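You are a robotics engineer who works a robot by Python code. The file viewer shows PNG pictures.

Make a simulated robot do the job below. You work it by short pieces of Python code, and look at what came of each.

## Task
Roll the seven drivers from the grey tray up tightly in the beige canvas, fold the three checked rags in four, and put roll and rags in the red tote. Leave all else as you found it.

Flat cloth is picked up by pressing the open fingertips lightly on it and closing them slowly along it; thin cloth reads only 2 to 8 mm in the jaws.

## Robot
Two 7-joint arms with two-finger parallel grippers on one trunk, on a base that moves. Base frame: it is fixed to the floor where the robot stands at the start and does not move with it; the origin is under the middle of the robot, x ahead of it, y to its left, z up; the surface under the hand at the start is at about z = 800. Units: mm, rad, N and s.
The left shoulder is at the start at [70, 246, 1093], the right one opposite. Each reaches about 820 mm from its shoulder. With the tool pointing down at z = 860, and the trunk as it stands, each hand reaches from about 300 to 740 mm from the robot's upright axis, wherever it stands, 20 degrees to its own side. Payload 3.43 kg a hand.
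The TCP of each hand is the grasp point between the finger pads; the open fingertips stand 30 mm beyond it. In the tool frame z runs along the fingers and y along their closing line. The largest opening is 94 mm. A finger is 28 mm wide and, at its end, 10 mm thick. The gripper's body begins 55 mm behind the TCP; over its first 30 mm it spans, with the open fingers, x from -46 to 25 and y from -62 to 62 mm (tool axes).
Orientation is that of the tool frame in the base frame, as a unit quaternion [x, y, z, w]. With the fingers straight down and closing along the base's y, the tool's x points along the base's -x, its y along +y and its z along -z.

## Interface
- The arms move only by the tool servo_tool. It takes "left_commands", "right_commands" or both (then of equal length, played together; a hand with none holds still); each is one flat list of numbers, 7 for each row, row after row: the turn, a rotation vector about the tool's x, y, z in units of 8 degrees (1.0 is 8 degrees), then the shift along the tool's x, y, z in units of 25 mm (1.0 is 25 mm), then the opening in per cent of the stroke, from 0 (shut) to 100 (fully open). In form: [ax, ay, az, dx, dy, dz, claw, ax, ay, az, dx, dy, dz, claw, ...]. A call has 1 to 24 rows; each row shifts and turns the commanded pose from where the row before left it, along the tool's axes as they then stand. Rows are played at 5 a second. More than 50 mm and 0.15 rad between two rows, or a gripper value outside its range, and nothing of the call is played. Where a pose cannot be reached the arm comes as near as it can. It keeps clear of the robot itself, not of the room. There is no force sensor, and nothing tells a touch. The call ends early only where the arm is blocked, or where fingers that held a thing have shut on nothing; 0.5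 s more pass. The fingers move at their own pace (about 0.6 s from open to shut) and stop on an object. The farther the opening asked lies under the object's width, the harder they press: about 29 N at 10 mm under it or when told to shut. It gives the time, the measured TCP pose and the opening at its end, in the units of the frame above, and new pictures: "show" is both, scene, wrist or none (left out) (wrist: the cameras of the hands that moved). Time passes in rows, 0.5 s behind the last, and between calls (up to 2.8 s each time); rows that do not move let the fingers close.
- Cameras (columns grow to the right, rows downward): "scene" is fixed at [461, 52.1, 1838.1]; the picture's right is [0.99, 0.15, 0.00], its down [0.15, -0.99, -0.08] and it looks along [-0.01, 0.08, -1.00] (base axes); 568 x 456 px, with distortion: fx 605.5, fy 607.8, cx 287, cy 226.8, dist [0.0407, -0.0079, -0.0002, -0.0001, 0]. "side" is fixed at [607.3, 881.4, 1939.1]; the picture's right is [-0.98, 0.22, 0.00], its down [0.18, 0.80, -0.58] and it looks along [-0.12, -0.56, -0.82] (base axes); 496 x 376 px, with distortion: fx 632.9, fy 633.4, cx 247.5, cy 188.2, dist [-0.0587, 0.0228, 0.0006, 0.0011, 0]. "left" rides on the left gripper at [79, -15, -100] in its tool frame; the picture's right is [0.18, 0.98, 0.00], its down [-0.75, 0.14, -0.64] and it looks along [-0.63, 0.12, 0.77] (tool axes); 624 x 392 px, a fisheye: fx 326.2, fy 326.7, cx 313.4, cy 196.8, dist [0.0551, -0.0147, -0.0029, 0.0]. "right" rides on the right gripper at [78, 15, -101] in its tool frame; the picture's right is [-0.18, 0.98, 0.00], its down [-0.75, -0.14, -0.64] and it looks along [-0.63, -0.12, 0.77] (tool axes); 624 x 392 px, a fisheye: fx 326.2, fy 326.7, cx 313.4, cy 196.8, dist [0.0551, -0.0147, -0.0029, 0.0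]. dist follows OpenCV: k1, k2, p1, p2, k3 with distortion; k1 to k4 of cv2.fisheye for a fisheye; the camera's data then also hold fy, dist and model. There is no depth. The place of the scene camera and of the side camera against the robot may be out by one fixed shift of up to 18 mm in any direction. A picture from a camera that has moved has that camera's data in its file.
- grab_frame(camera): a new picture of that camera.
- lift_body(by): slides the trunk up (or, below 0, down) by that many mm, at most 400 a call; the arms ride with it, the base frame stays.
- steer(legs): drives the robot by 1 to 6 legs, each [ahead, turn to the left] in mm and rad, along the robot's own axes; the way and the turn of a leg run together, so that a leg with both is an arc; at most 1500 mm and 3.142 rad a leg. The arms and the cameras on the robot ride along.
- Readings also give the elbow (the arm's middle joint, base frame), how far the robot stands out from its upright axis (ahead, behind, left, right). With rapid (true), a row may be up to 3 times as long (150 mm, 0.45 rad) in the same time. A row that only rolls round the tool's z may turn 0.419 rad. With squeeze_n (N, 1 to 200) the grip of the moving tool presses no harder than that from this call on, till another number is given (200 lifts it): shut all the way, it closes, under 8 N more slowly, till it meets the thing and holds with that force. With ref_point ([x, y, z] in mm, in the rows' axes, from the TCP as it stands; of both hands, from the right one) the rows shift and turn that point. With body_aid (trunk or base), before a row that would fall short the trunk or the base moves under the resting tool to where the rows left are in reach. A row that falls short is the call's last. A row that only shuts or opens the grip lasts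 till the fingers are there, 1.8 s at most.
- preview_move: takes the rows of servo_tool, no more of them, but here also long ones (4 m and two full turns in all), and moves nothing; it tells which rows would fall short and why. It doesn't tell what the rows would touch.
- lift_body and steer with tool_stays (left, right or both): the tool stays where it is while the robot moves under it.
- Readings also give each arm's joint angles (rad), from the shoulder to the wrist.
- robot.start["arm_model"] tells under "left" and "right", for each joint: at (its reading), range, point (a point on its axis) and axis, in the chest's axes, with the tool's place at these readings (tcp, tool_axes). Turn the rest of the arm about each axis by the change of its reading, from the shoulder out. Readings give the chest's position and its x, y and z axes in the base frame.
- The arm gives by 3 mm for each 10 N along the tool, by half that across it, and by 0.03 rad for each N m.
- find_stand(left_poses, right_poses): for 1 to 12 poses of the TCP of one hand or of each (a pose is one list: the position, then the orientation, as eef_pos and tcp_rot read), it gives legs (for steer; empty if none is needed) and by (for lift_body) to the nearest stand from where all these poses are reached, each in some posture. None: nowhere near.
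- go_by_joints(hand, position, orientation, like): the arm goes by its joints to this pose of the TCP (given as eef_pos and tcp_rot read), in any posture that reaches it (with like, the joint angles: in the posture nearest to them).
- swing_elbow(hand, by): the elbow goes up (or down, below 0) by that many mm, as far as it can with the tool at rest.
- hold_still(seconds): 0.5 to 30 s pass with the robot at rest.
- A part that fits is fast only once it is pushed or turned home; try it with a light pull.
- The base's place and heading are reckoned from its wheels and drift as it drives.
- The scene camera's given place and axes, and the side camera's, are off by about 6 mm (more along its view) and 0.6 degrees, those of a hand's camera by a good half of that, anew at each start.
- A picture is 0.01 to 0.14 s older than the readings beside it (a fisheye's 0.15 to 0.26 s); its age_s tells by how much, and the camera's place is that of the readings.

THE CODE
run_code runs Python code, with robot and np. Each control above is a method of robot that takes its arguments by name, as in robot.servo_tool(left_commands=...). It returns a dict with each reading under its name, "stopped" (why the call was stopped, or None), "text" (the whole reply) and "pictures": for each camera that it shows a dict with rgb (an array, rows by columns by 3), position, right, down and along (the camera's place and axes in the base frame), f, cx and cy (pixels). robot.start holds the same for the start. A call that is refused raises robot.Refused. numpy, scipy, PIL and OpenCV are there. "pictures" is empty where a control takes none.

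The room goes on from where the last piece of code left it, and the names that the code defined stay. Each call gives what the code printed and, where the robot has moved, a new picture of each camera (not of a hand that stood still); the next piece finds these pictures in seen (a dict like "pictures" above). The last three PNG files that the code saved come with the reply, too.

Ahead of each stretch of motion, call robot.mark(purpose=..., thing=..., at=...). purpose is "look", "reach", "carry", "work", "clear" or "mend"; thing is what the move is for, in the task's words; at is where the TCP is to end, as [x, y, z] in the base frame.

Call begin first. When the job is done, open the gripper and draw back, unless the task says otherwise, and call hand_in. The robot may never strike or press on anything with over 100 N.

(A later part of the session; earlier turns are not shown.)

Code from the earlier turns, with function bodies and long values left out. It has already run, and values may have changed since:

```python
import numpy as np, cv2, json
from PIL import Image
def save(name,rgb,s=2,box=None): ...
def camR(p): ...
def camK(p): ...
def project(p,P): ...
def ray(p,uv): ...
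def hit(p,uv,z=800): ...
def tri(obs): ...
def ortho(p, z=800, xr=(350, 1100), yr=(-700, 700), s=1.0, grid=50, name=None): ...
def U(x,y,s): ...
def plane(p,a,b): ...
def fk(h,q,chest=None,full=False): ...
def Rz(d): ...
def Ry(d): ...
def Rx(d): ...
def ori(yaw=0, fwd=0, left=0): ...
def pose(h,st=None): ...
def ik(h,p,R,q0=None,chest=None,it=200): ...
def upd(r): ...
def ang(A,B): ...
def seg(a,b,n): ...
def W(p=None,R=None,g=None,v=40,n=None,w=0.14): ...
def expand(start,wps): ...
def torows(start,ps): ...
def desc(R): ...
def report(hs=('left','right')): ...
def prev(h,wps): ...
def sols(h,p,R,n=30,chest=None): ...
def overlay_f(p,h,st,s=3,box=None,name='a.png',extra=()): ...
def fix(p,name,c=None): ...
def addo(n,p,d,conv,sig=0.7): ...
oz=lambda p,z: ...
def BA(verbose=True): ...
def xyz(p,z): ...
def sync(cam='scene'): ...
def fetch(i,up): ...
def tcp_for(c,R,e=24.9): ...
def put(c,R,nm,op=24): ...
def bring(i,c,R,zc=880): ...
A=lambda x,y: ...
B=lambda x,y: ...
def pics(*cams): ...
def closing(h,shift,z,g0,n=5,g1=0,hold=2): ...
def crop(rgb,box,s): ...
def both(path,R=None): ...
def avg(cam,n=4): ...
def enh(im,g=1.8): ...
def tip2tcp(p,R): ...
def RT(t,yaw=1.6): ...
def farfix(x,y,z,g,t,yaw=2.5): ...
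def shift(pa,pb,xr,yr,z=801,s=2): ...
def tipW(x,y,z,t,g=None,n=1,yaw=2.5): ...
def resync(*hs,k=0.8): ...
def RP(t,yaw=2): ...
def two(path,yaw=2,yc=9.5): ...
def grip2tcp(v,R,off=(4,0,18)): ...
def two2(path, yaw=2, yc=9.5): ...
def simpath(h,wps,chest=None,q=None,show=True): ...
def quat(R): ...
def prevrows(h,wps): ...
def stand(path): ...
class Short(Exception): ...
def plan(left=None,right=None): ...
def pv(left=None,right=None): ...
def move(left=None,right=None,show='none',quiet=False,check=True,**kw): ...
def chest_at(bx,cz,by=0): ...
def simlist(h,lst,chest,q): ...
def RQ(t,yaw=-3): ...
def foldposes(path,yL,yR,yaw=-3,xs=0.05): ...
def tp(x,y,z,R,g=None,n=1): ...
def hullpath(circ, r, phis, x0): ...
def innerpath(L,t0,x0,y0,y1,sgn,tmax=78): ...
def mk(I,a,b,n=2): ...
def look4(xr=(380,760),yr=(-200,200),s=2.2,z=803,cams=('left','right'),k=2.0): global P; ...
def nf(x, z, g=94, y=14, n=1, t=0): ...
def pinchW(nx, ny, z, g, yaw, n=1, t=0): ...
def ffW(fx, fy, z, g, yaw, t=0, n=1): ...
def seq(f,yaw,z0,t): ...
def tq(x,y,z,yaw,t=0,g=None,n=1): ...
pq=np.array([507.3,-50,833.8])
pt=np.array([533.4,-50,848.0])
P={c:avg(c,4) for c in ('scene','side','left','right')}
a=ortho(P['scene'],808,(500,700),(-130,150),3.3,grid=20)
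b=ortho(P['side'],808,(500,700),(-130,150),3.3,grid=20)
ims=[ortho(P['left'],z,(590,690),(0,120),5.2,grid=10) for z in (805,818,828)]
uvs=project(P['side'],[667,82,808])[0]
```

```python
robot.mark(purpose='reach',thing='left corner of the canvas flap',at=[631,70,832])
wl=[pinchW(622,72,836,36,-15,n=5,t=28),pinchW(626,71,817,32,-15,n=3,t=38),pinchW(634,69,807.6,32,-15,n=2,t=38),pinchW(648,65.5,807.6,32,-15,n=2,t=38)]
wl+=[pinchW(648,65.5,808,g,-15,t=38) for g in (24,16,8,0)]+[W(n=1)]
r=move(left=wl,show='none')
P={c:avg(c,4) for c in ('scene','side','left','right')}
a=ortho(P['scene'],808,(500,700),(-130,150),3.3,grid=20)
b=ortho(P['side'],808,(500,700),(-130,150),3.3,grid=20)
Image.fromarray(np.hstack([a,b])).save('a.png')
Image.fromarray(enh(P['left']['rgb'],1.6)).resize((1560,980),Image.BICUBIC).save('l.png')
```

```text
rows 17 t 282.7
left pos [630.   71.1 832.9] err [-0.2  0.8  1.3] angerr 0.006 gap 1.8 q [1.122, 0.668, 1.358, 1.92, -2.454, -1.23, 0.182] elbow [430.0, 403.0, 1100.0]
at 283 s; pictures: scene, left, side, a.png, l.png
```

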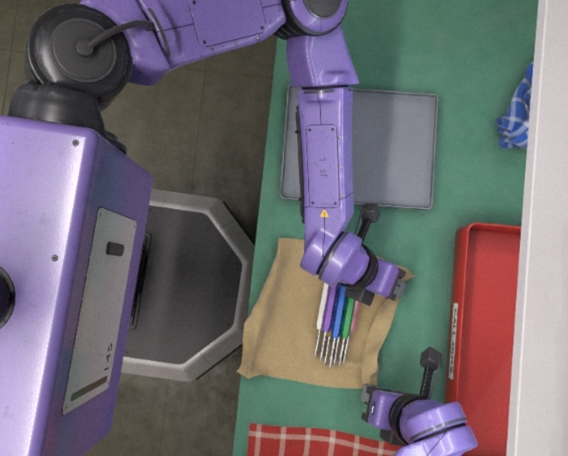

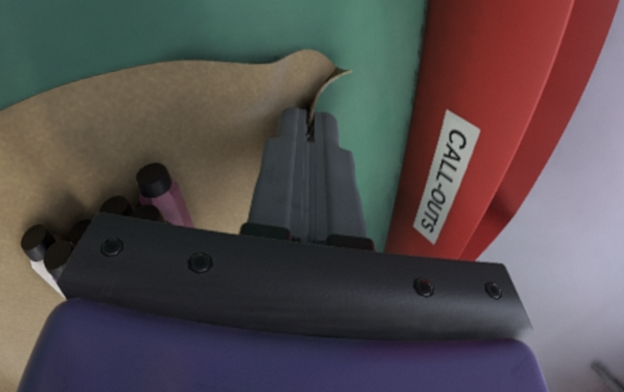

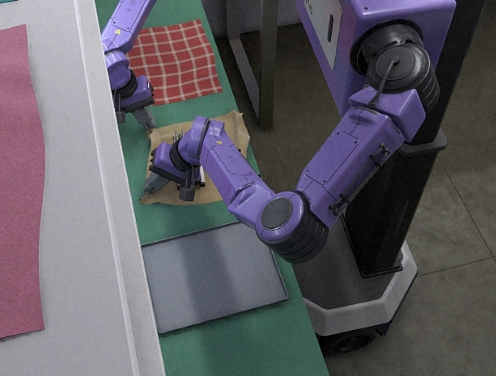

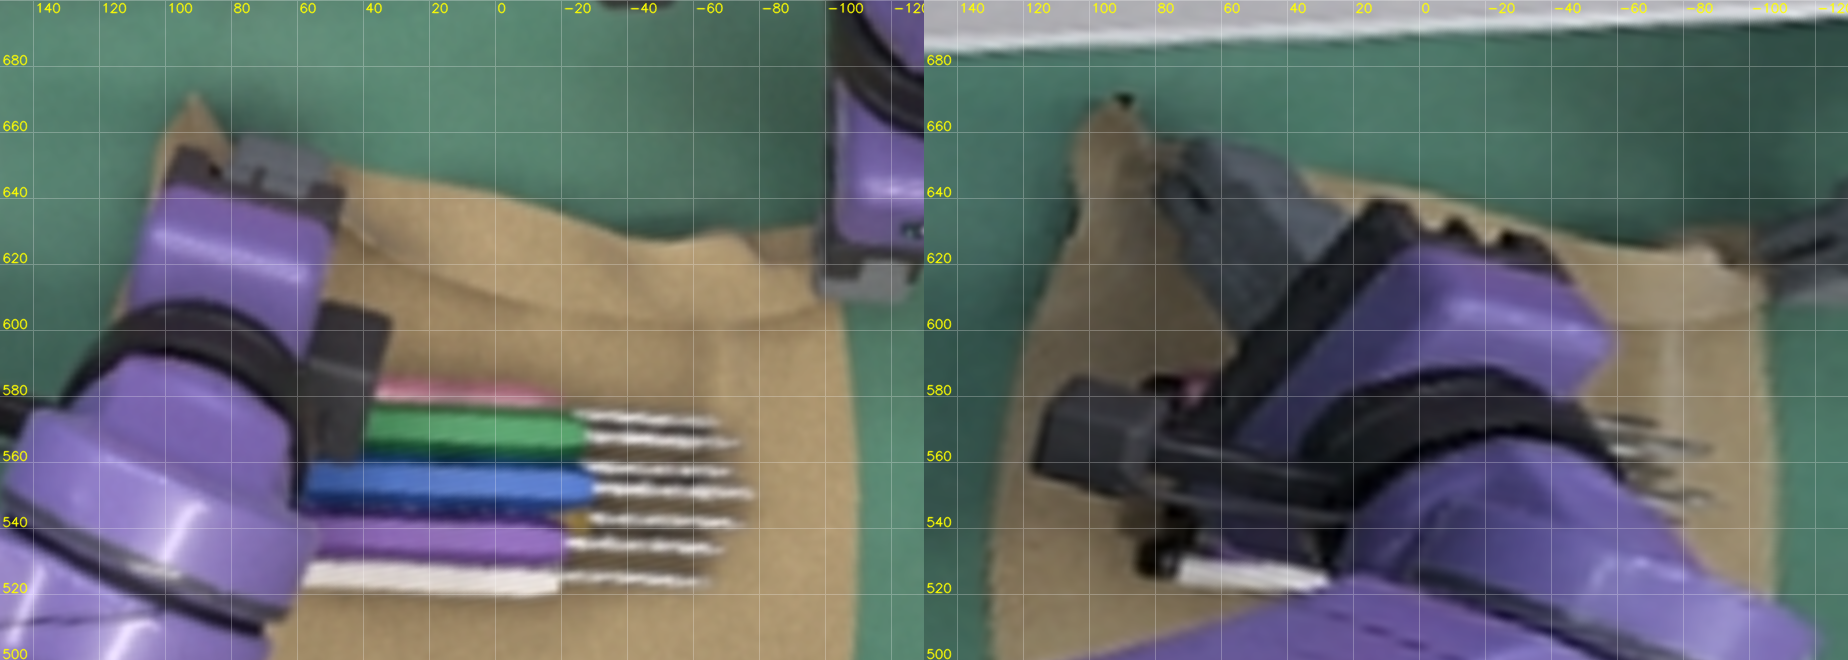

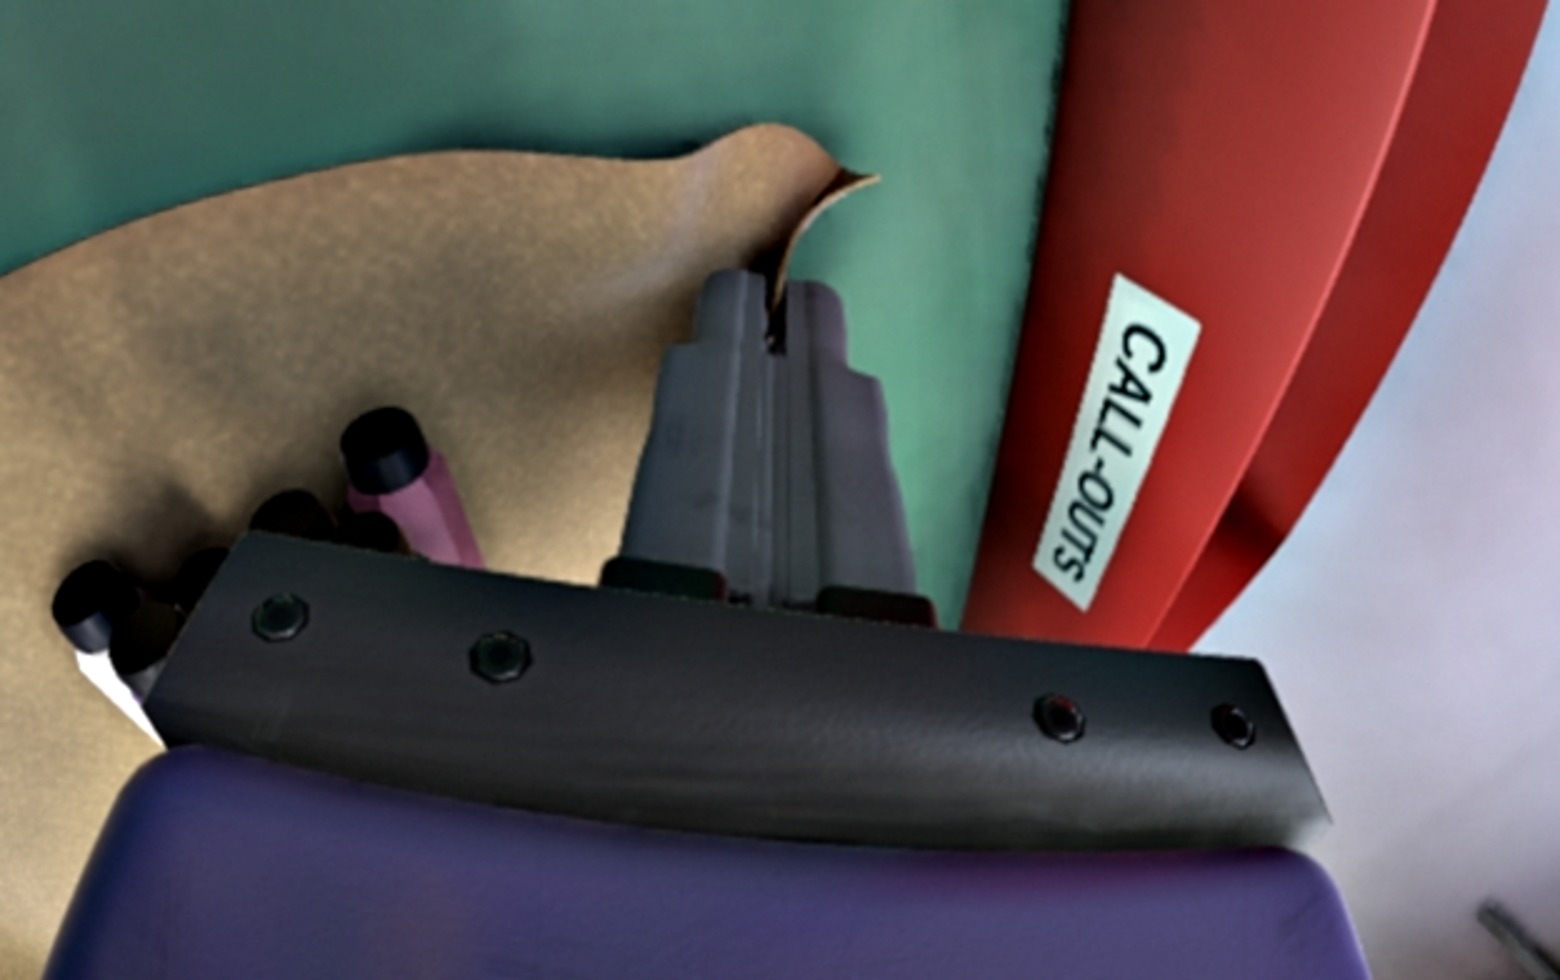

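```python
robot.mark(purpose='work',thing='far flap of the canvas, rolled over the drivers',at=[510,78,860])
wl=[tq(643,68,832,-12,38,n=2),tq(626,72,859,-8,38,n=2),tq(602,75,875,-5,40,n=2),tq(578,77,878,-3,42,n=2),tq(556,78,870,-3,45,n=2)]
wr=[tq(615,-106,824,-3,-13,n=2),tq(606,-106,837,-3,-7,n=2),tq(593,-105,846,-3,-1,n=2),tq(579,-105,849,-3,5,n=2),tq(566,-104,846,-3,10,n=2)]
r=move(left=wl,right=wr,show='none')
look4(xr=(440,680),yr=(-150,150),s=3)
```

```text
rows 10 t 285.4
left pos [534.2  79.7 891.8] err [-0.6  0.6  0.6] angerr 0.004 gap 1.8 q [1.028, 0.724, 1.358, 2.309, -2.464, -1.843, 0.705] elbow [411.0, 417.0, 1086.0]
right pos [ 562.  -103.4  875.9] err [1.2 0.3 0.4] angerr 0.007 gap 1.9 q [1.367, 0.707, 1.326, 2.04, 0.618, 1.543, -0.524] elbow [444.0, -412.0, 1157.0]
at 286 s; pictures: scene, right, left, side, a.png, l.png, r.png
```

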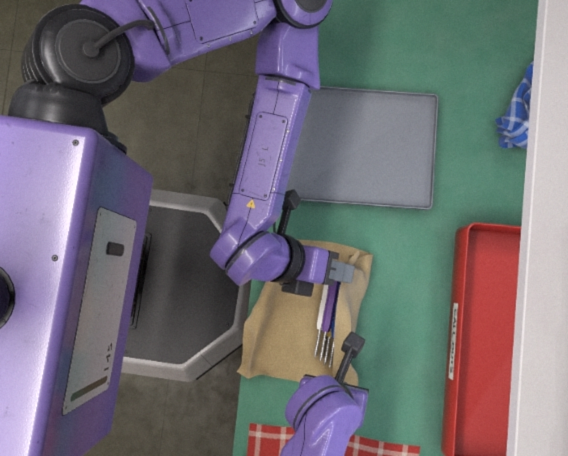

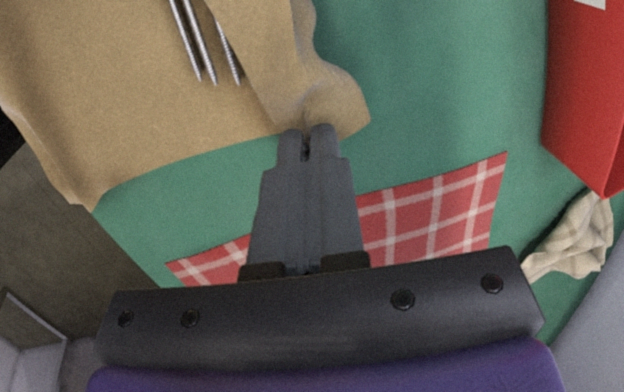

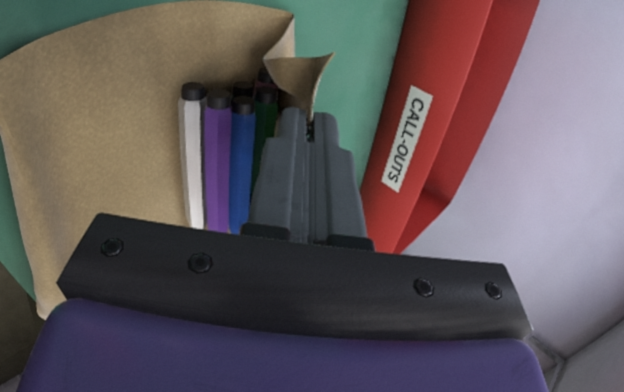

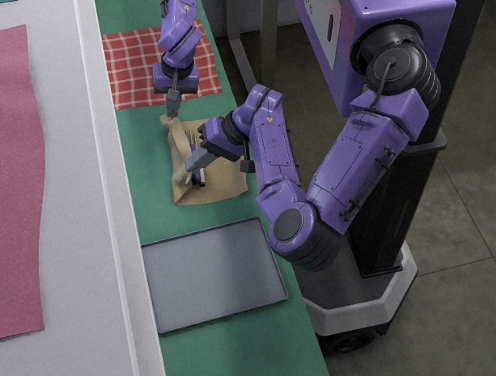

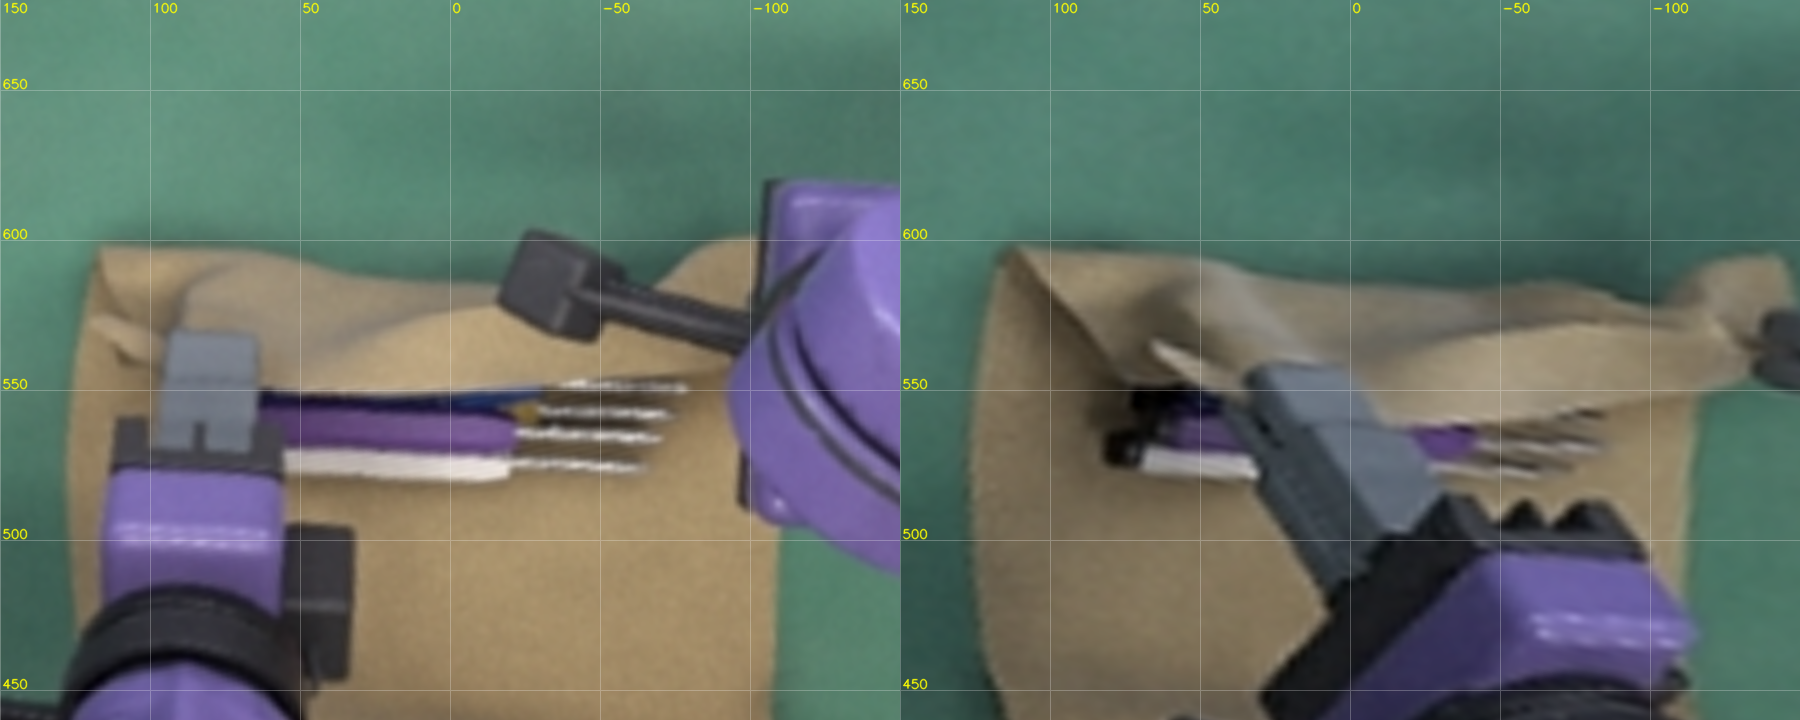

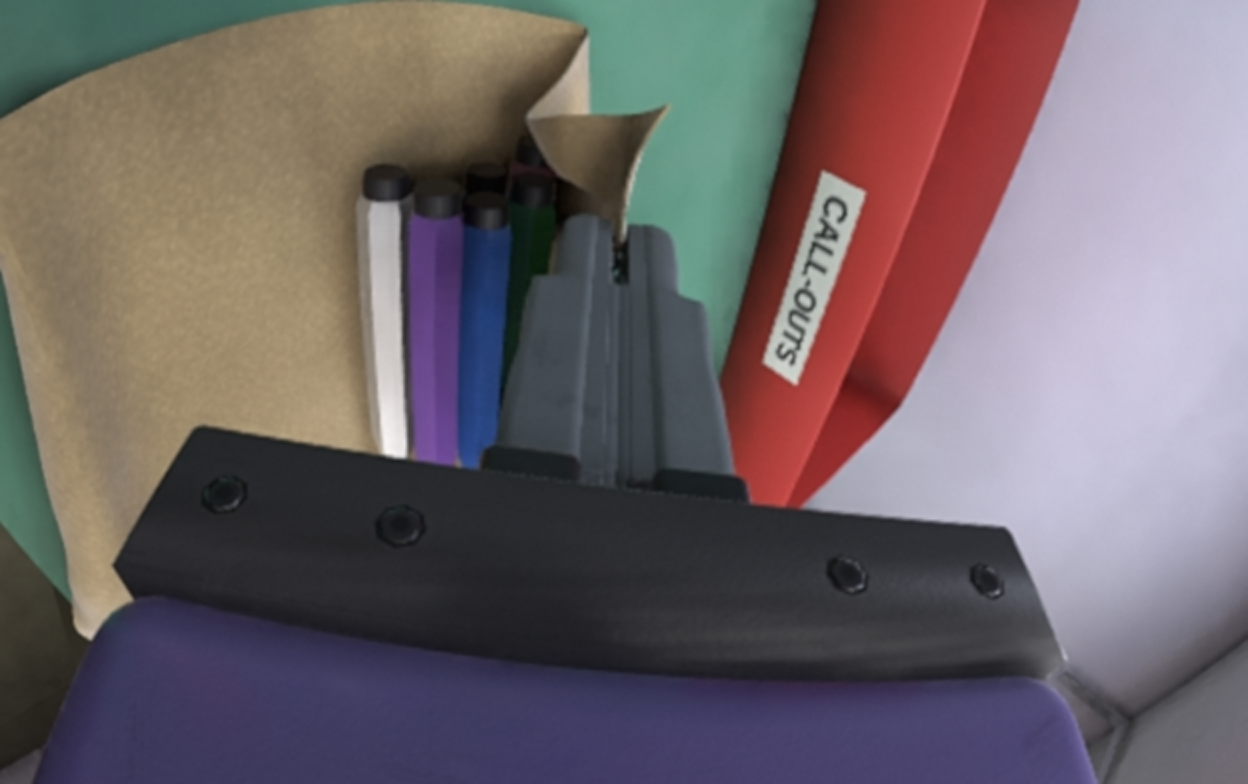

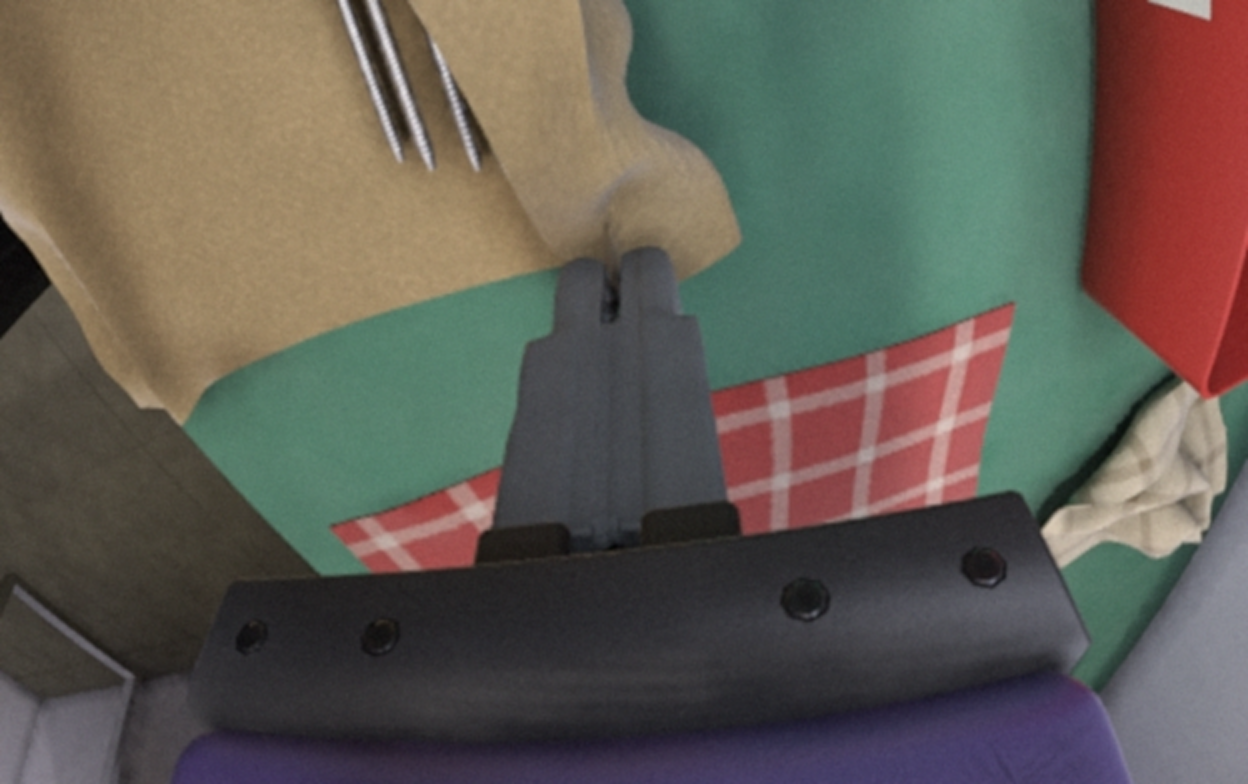

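```python
wl=[tq(541,79,859,-3,47,n=2),tq(527,80,845,-3,48,n=2)]
wr=[tq(549,-103,845,-3,13,n=2),tq(533,-102,838,-3,15,n=2)]
r=move(left=wl,right=wr,show='none')
look4(xr=(440,680),yr=(-150,150),s=3)
```

```text
rows 4 t 286.9
left pos [503.9  81.  865.9] err [-0.8 -0.2  0.8] angerr 0.002 gap 1.8 q [0.934, 0.712, 1.276, 2.306, -2.639, -1.894, 0.794] elbow [398.0, 414.0, 1065.0]
right pos [ 526.3 -100.7  867.2] err [1.1 0.9 0.2] angerr 0.008 gap 1.9 q [1.353, 0.717, 1.251, 2.178, 0.421, 1.569, -0.36] elbow [441.0, -415.0, 1153.0]
at 287 s; pictures: scene, right, left, side, a.png, l.png, r.png
```

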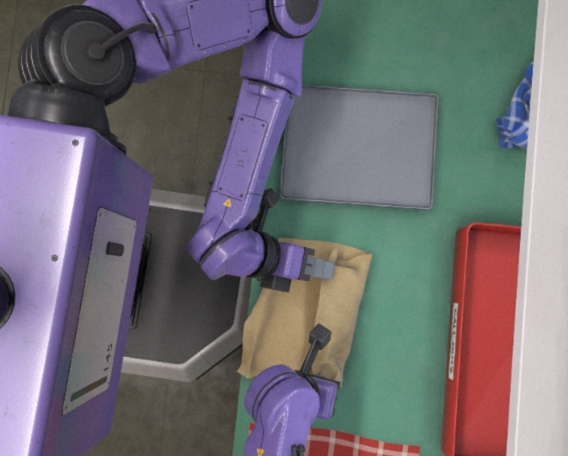

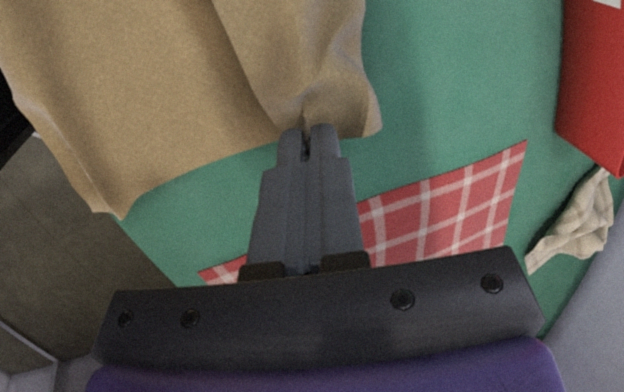

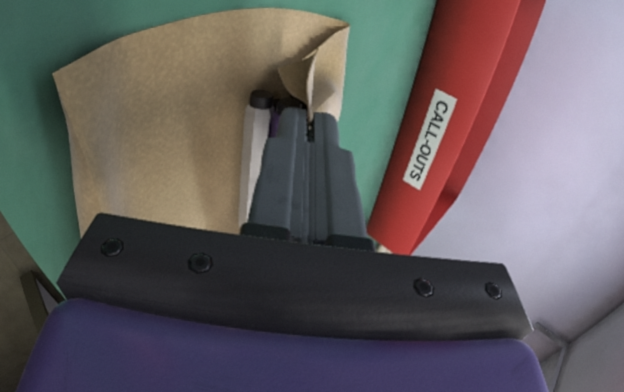

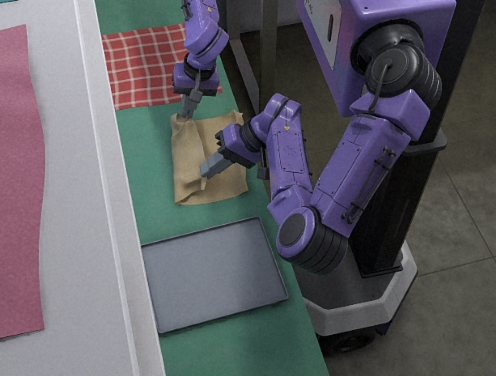

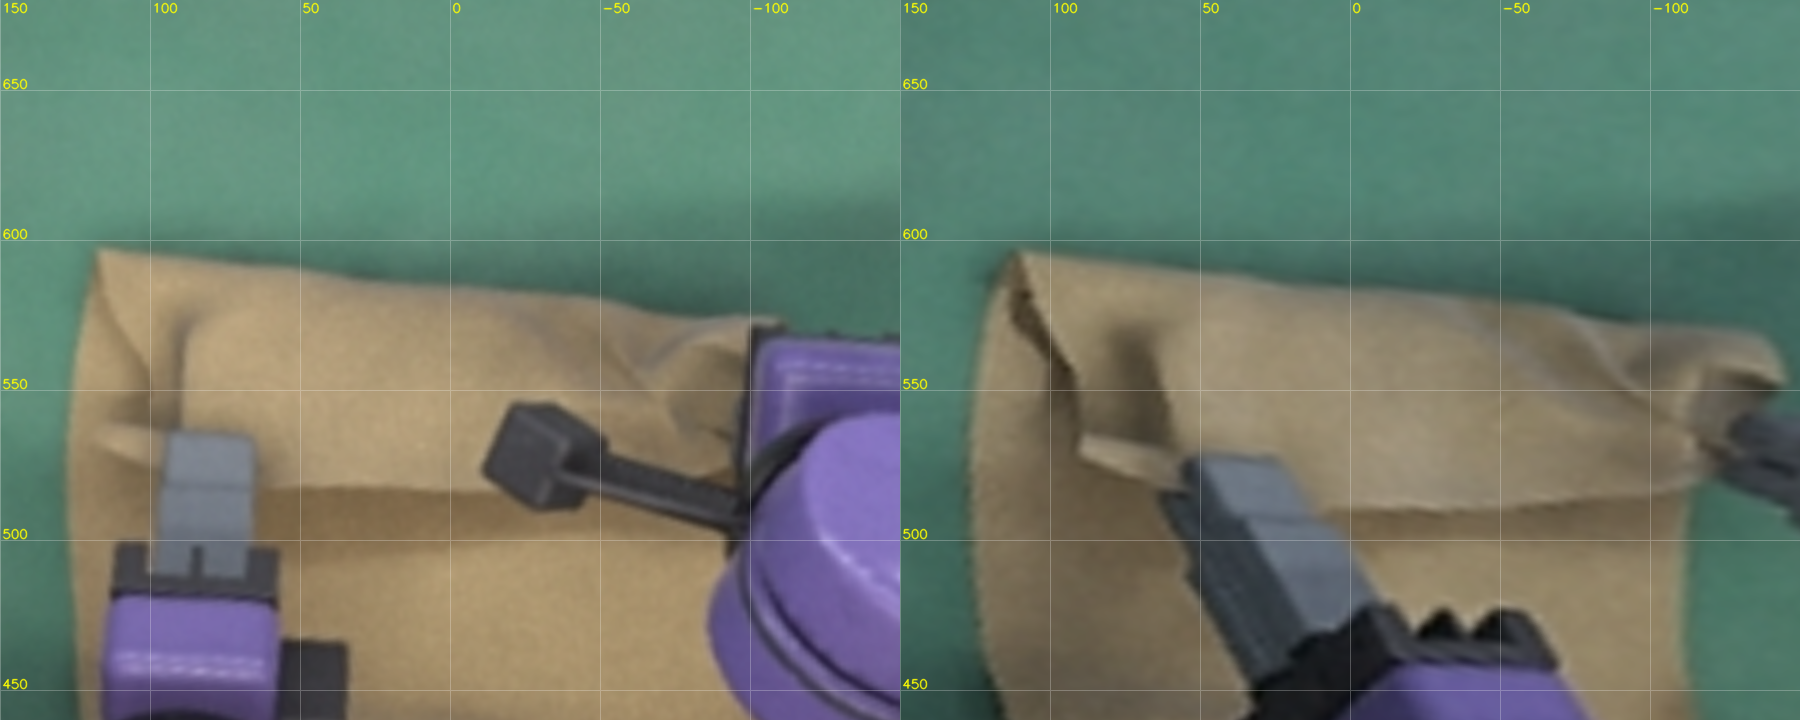

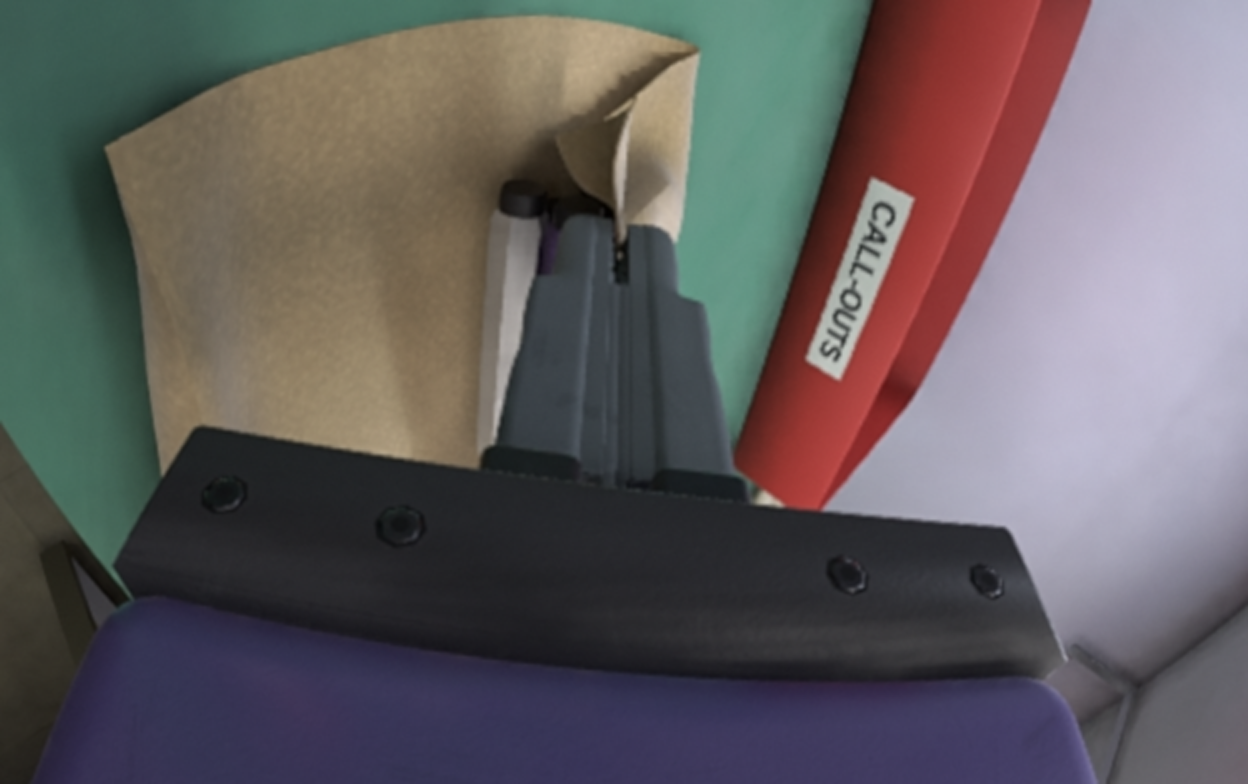

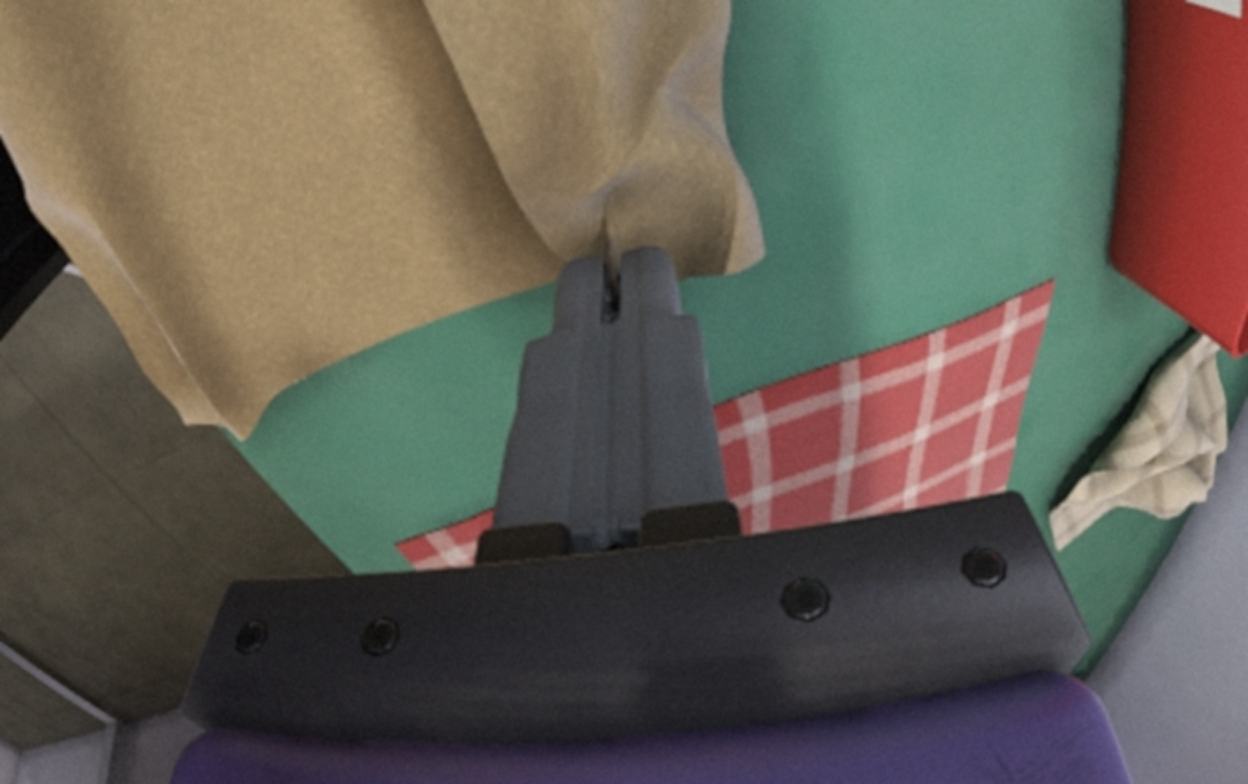

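```python
import inspect
report()
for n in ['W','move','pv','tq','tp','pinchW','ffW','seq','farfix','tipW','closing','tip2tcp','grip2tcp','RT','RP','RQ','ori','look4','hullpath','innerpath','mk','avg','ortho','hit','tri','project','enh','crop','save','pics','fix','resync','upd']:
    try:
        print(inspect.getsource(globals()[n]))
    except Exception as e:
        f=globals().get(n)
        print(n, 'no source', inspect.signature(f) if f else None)
```

```text
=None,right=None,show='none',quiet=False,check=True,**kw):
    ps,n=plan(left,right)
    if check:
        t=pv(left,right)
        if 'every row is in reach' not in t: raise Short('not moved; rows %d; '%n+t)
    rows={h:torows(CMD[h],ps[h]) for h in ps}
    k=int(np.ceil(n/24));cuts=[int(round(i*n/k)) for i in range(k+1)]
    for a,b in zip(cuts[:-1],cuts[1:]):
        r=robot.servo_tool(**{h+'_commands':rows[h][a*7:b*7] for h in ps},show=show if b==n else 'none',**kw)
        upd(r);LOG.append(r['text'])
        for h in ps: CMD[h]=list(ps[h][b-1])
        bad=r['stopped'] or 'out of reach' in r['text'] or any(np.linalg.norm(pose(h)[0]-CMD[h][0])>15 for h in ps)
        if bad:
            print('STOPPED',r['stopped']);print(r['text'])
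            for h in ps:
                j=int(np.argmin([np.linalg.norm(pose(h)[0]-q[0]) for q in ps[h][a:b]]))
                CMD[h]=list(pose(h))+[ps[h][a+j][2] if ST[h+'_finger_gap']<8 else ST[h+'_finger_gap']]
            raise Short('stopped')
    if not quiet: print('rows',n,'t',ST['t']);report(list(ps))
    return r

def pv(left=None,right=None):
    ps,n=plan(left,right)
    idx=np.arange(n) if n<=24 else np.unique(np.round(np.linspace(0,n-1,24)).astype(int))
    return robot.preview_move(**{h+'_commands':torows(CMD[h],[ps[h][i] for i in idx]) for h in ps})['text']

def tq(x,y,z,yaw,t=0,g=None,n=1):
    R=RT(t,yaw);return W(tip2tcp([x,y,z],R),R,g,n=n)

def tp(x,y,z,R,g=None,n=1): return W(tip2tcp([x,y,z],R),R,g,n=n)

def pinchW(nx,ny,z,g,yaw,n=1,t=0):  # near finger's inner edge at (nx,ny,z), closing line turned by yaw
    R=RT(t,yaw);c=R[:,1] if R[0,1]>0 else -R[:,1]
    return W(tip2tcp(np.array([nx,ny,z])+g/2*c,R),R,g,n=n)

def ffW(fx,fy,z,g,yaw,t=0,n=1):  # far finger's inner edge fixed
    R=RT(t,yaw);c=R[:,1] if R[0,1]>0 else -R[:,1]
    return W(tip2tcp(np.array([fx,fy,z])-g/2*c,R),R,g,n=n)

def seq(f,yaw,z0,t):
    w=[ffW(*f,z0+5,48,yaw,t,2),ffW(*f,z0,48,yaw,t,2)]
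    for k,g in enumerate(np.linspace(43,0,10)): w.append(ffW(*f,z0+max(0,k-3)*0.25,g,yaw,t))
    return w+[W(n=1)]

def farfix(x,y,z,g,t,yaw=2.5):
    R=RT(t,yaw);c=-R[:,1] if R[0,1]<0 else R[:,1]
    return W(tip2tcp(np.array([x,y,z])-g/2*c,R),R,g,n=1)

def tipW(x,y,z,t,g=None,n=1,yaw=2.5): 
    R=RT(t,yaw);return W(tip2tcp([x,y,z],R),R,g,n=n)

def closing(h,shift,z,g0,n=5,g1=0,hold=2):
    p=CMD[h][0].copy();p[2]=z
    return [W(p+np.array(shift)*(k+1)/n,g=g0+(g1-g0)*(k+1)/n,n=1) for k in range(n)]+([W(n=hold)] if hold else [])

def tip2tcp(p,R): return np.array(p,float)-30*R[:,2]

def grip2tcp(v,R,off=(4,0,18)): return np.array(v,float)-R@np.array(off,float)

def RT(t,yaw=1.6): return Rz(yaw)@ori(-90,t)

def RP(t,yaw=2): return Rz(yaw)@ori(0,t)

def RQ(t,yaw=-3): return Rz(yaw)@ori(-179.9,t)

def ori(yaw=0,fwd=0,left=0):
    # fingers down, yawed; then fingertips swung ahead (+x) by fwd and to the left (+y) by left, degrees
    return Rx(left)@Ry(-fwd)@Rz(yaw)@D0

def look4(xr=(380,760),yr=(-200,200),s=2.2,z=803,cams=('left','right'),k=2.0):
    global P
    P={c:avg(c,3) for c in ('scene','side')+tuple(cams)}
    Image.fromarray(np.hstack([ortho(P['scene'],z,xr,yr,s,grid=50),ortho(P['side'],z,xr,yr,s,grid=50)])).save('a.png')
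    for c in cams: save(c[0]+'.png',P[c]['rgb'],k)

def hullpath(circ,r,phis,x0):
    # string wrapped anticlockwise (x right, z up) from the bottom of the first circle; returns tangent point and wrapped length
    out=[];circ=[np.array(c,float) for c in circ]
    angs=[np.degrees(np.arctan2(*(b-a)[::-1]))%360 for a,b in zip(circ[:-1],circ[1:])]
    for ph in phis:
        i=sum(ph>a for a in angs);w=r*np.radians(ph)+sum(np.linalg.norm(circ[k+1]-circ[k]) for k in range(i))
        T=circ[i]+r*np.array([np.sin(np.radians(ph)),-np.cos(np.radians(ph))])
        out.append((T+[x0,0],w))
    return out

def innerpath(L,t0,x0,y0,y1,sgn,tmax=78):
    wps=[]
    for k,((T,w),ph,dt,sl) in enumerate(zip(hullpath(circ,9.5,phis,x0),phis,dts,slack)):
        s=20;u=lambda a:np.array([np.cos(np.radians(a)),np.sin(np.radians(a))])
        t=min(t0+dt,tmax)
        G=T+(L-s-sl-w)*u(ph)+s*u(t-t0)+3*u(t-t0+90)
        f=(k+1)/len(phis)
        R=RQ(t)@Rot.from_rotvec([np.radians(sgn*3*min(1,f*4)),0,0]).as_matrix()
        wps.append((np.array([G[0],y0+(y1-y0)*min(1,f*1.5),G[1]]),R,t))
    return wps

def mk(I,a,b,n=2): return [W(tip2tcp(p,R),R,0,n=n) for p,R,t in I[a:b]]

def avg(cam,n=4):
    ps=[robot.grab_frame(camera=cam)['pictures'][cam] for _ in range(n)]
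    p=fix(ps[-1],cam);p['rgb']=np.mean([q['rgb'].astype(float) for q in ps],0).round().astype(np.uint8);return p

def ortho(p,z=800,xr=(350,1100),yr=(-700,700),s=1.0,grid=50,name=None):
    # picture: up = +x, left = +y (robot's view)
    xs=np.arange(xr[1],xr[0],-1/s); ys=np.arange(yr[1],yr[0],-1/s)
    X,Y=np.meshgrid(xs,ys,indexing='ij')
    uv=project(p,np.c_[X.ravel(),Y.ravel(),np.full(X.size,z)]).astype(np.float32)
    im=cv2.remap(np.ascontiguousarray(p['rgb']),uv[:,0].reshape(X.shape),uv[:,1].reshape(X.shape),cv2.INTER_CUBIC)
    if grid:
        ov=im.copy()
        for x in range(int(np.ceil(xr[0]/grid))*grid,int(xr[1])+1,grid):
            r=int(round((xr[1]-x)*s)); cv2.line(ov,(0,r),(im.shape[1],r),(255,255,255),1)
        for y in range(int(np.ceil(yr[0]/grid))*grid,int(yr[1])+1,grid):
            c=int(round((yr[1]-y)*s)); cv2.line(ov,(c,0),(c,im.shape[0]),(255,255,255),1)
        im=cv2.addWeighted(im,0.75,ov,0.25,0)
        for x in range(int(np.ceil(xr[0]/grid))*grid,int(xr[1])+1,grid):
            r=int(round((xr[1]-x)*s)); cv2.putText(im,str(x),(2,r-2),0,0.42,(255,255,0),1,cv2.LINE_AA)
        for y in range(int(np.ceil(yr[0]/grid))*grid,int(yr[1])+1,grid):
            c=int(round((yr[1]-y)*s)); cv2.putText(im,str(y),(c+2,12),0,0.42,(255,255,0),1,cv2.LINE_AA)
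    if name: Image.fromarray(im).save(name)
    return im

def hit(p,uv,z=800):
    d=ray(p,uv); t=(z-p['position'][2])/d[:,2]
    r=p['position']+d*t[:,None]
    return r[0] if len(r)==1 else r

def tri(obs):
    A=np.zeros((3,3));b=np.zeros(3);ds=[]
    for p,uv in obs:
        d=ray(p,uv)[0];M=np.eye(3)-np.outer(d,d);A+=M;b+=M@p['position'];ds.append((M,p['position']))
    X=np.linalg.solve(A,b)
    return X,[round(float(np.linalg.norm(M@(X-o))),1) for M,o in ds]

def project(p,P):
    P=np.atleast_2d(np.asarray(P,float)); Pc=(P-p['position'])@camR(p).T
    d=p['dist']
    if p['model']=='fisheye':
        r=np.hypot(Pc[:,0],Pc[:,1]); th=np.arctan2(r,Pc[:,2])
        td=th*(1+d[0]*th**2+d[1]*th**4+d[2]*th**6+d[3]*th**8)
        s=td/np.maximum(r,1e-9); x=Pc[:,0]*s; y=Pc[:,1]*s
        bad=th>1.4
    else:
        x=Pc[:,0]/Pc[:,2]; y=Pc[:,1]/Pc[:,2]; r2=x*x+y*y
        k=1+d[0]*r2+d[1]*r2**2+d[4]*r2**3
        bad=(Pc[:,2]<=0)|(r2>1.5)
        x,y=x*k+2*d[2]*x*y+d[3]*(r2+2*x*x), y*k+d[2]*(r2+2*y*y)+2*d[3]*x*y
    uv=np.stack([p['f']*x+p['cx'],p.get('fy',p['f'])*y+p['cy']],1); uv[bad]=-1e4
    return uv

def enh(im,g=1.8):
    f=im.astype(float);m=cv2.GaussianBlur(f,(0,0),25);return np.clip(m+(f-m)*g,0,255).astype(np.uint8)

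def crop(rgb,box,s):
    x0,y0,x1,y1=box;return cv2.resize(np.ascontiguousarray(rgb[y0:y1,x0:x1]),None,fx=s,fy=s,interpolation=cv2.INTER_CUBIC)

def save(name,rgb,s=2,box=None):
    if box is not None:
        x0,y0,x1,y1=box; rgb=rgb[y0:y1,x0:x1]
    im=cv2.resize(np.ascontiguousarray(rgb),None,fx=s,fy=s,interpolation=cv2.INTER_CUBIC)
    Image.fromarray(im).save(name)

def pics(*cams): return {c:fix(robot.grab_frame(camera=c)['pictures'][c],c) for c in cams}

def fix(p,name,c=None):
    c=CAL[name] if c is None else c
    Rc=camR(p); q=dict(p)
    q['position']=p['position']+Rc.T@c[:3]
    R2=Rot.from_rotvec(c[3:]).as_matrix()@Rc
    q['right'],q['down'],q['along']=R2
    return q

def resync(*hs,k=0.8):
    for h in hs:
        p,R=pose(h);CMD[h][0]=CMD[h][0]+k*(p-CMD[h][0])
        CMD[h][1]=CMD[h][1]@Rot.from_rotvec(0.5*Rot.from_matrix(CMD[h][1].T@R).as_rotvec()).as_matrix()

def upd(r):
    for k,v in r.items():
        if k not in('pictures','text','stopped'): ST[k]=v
at 287 s; pictures: none, as the robot has not moved
```

```python
report()
look4(xr=(380,700),yr=(-200,200),s=2.2,z=815)
```

```text
left pos [503.9  81.  865.9] err [-0.8 -0.2  0.8] angerr 0.002 gap 1.8 q [0.934, 0.712, 1.276, 2.306, -2.639, -1.894, 0.794] elbow [398.0, 414.0, 1065.0]
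right pos [ 526.3 -100.7  867.2] err [1.1 0.9 0.2] angerr 0.008 gap 1.9 q [1.353, 0.717, 1.251, 2.178, 0.421, 1.569, -0.36] elbow [441.0, -415.0, 1153.0]
at 287 s; pictures: a.png, l.png, r.png
```

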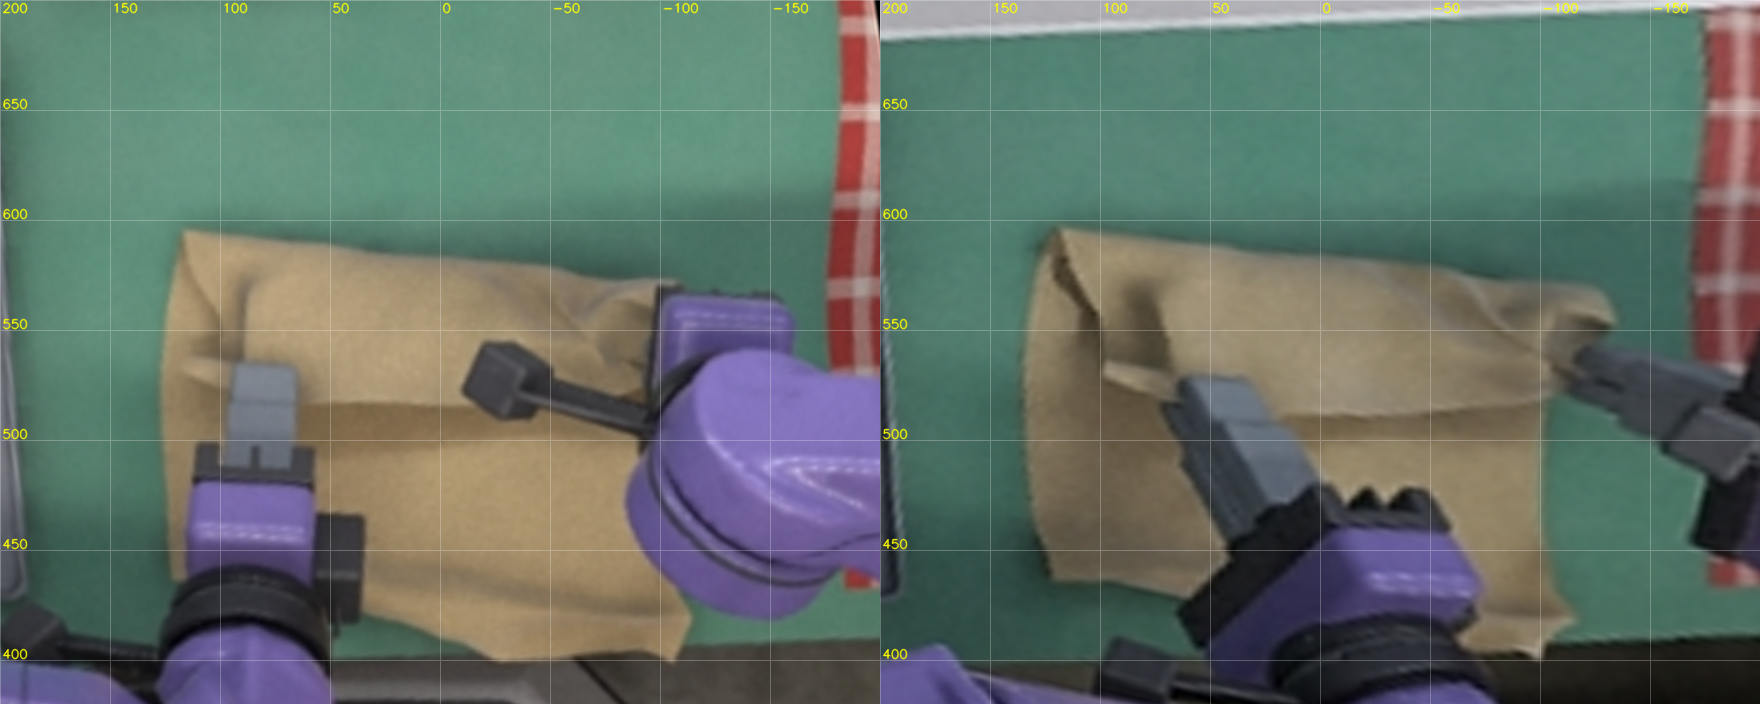

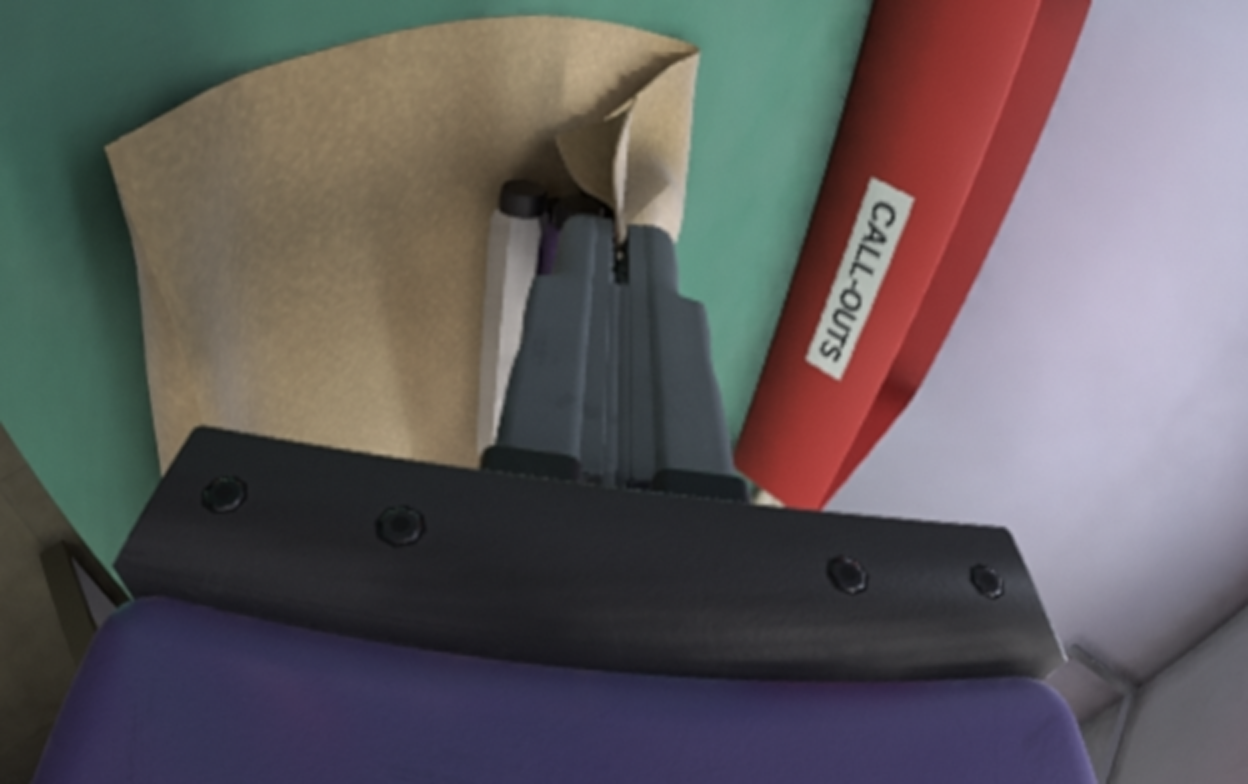

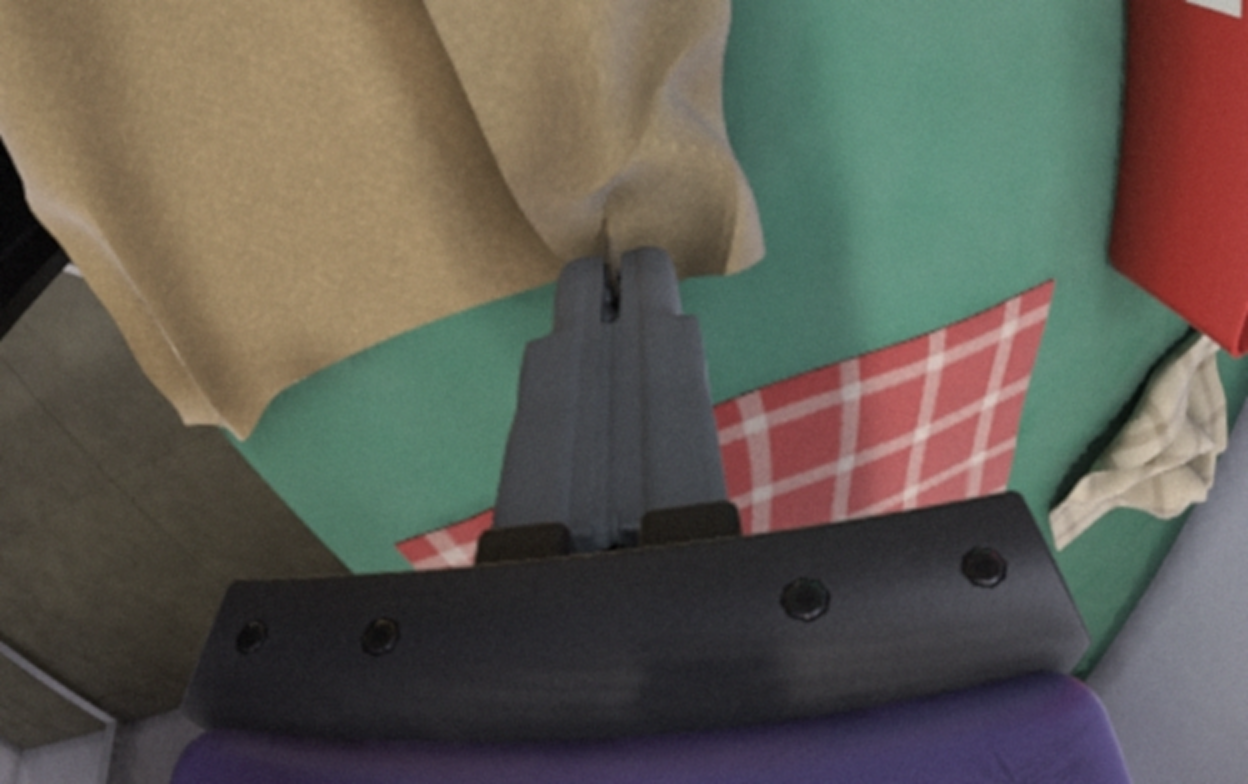

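```python
L=[tq(525.5,80.5,837,-3,51,0,2),tq(524,80.5,835,-3,51,15,2),tq(512,80.5,828,-3,50,19,2),tq(494,84,832,-3,44,26,2),tq(478,92,846,-3,28,40,3)]
Rr=[tq(531.5,-101,828,-3,15,0,2),tq(527,-101,826,-3,14,20,2),tq(524,-102,829,-3,12,26,2),tq(520,-103,850,-3,8,32,2),tq(490,-102,862,-3,2,42,3)]
print(pv(L,Rr))
robot.mark(purpose='clear',thing='beige canvas',at=list(np.round(L[-1]['p'])))
move(left=L,right=Rr)
look4(xr=(380,700),yr=(-200,200),s=2.2,z=815)
```

```text
every row is in reach
rows 11 t 289.8
left pos [463.1  92.7 872.9] err [-0.8 -0.   0.4] angerr 0.001 gap 39.8 q [1.112, 0.759, 1.265, 2.419, -2.168, -1.84, 0.763] elbow [414.0, 425.0, 1103.0]
right pos [ 489.8 -101.2  892. ] err [0.8 0.7 0. ] angerr 0.007 gap 42.4 q [1.363, 0.759, 1.339, 2.217, 0.689, 1.637, -0.485] elbow [435.0, -424.0, 1159.0]
at 290 s; pictures: scene, right, left, side, a.png, l.png, r.png
```

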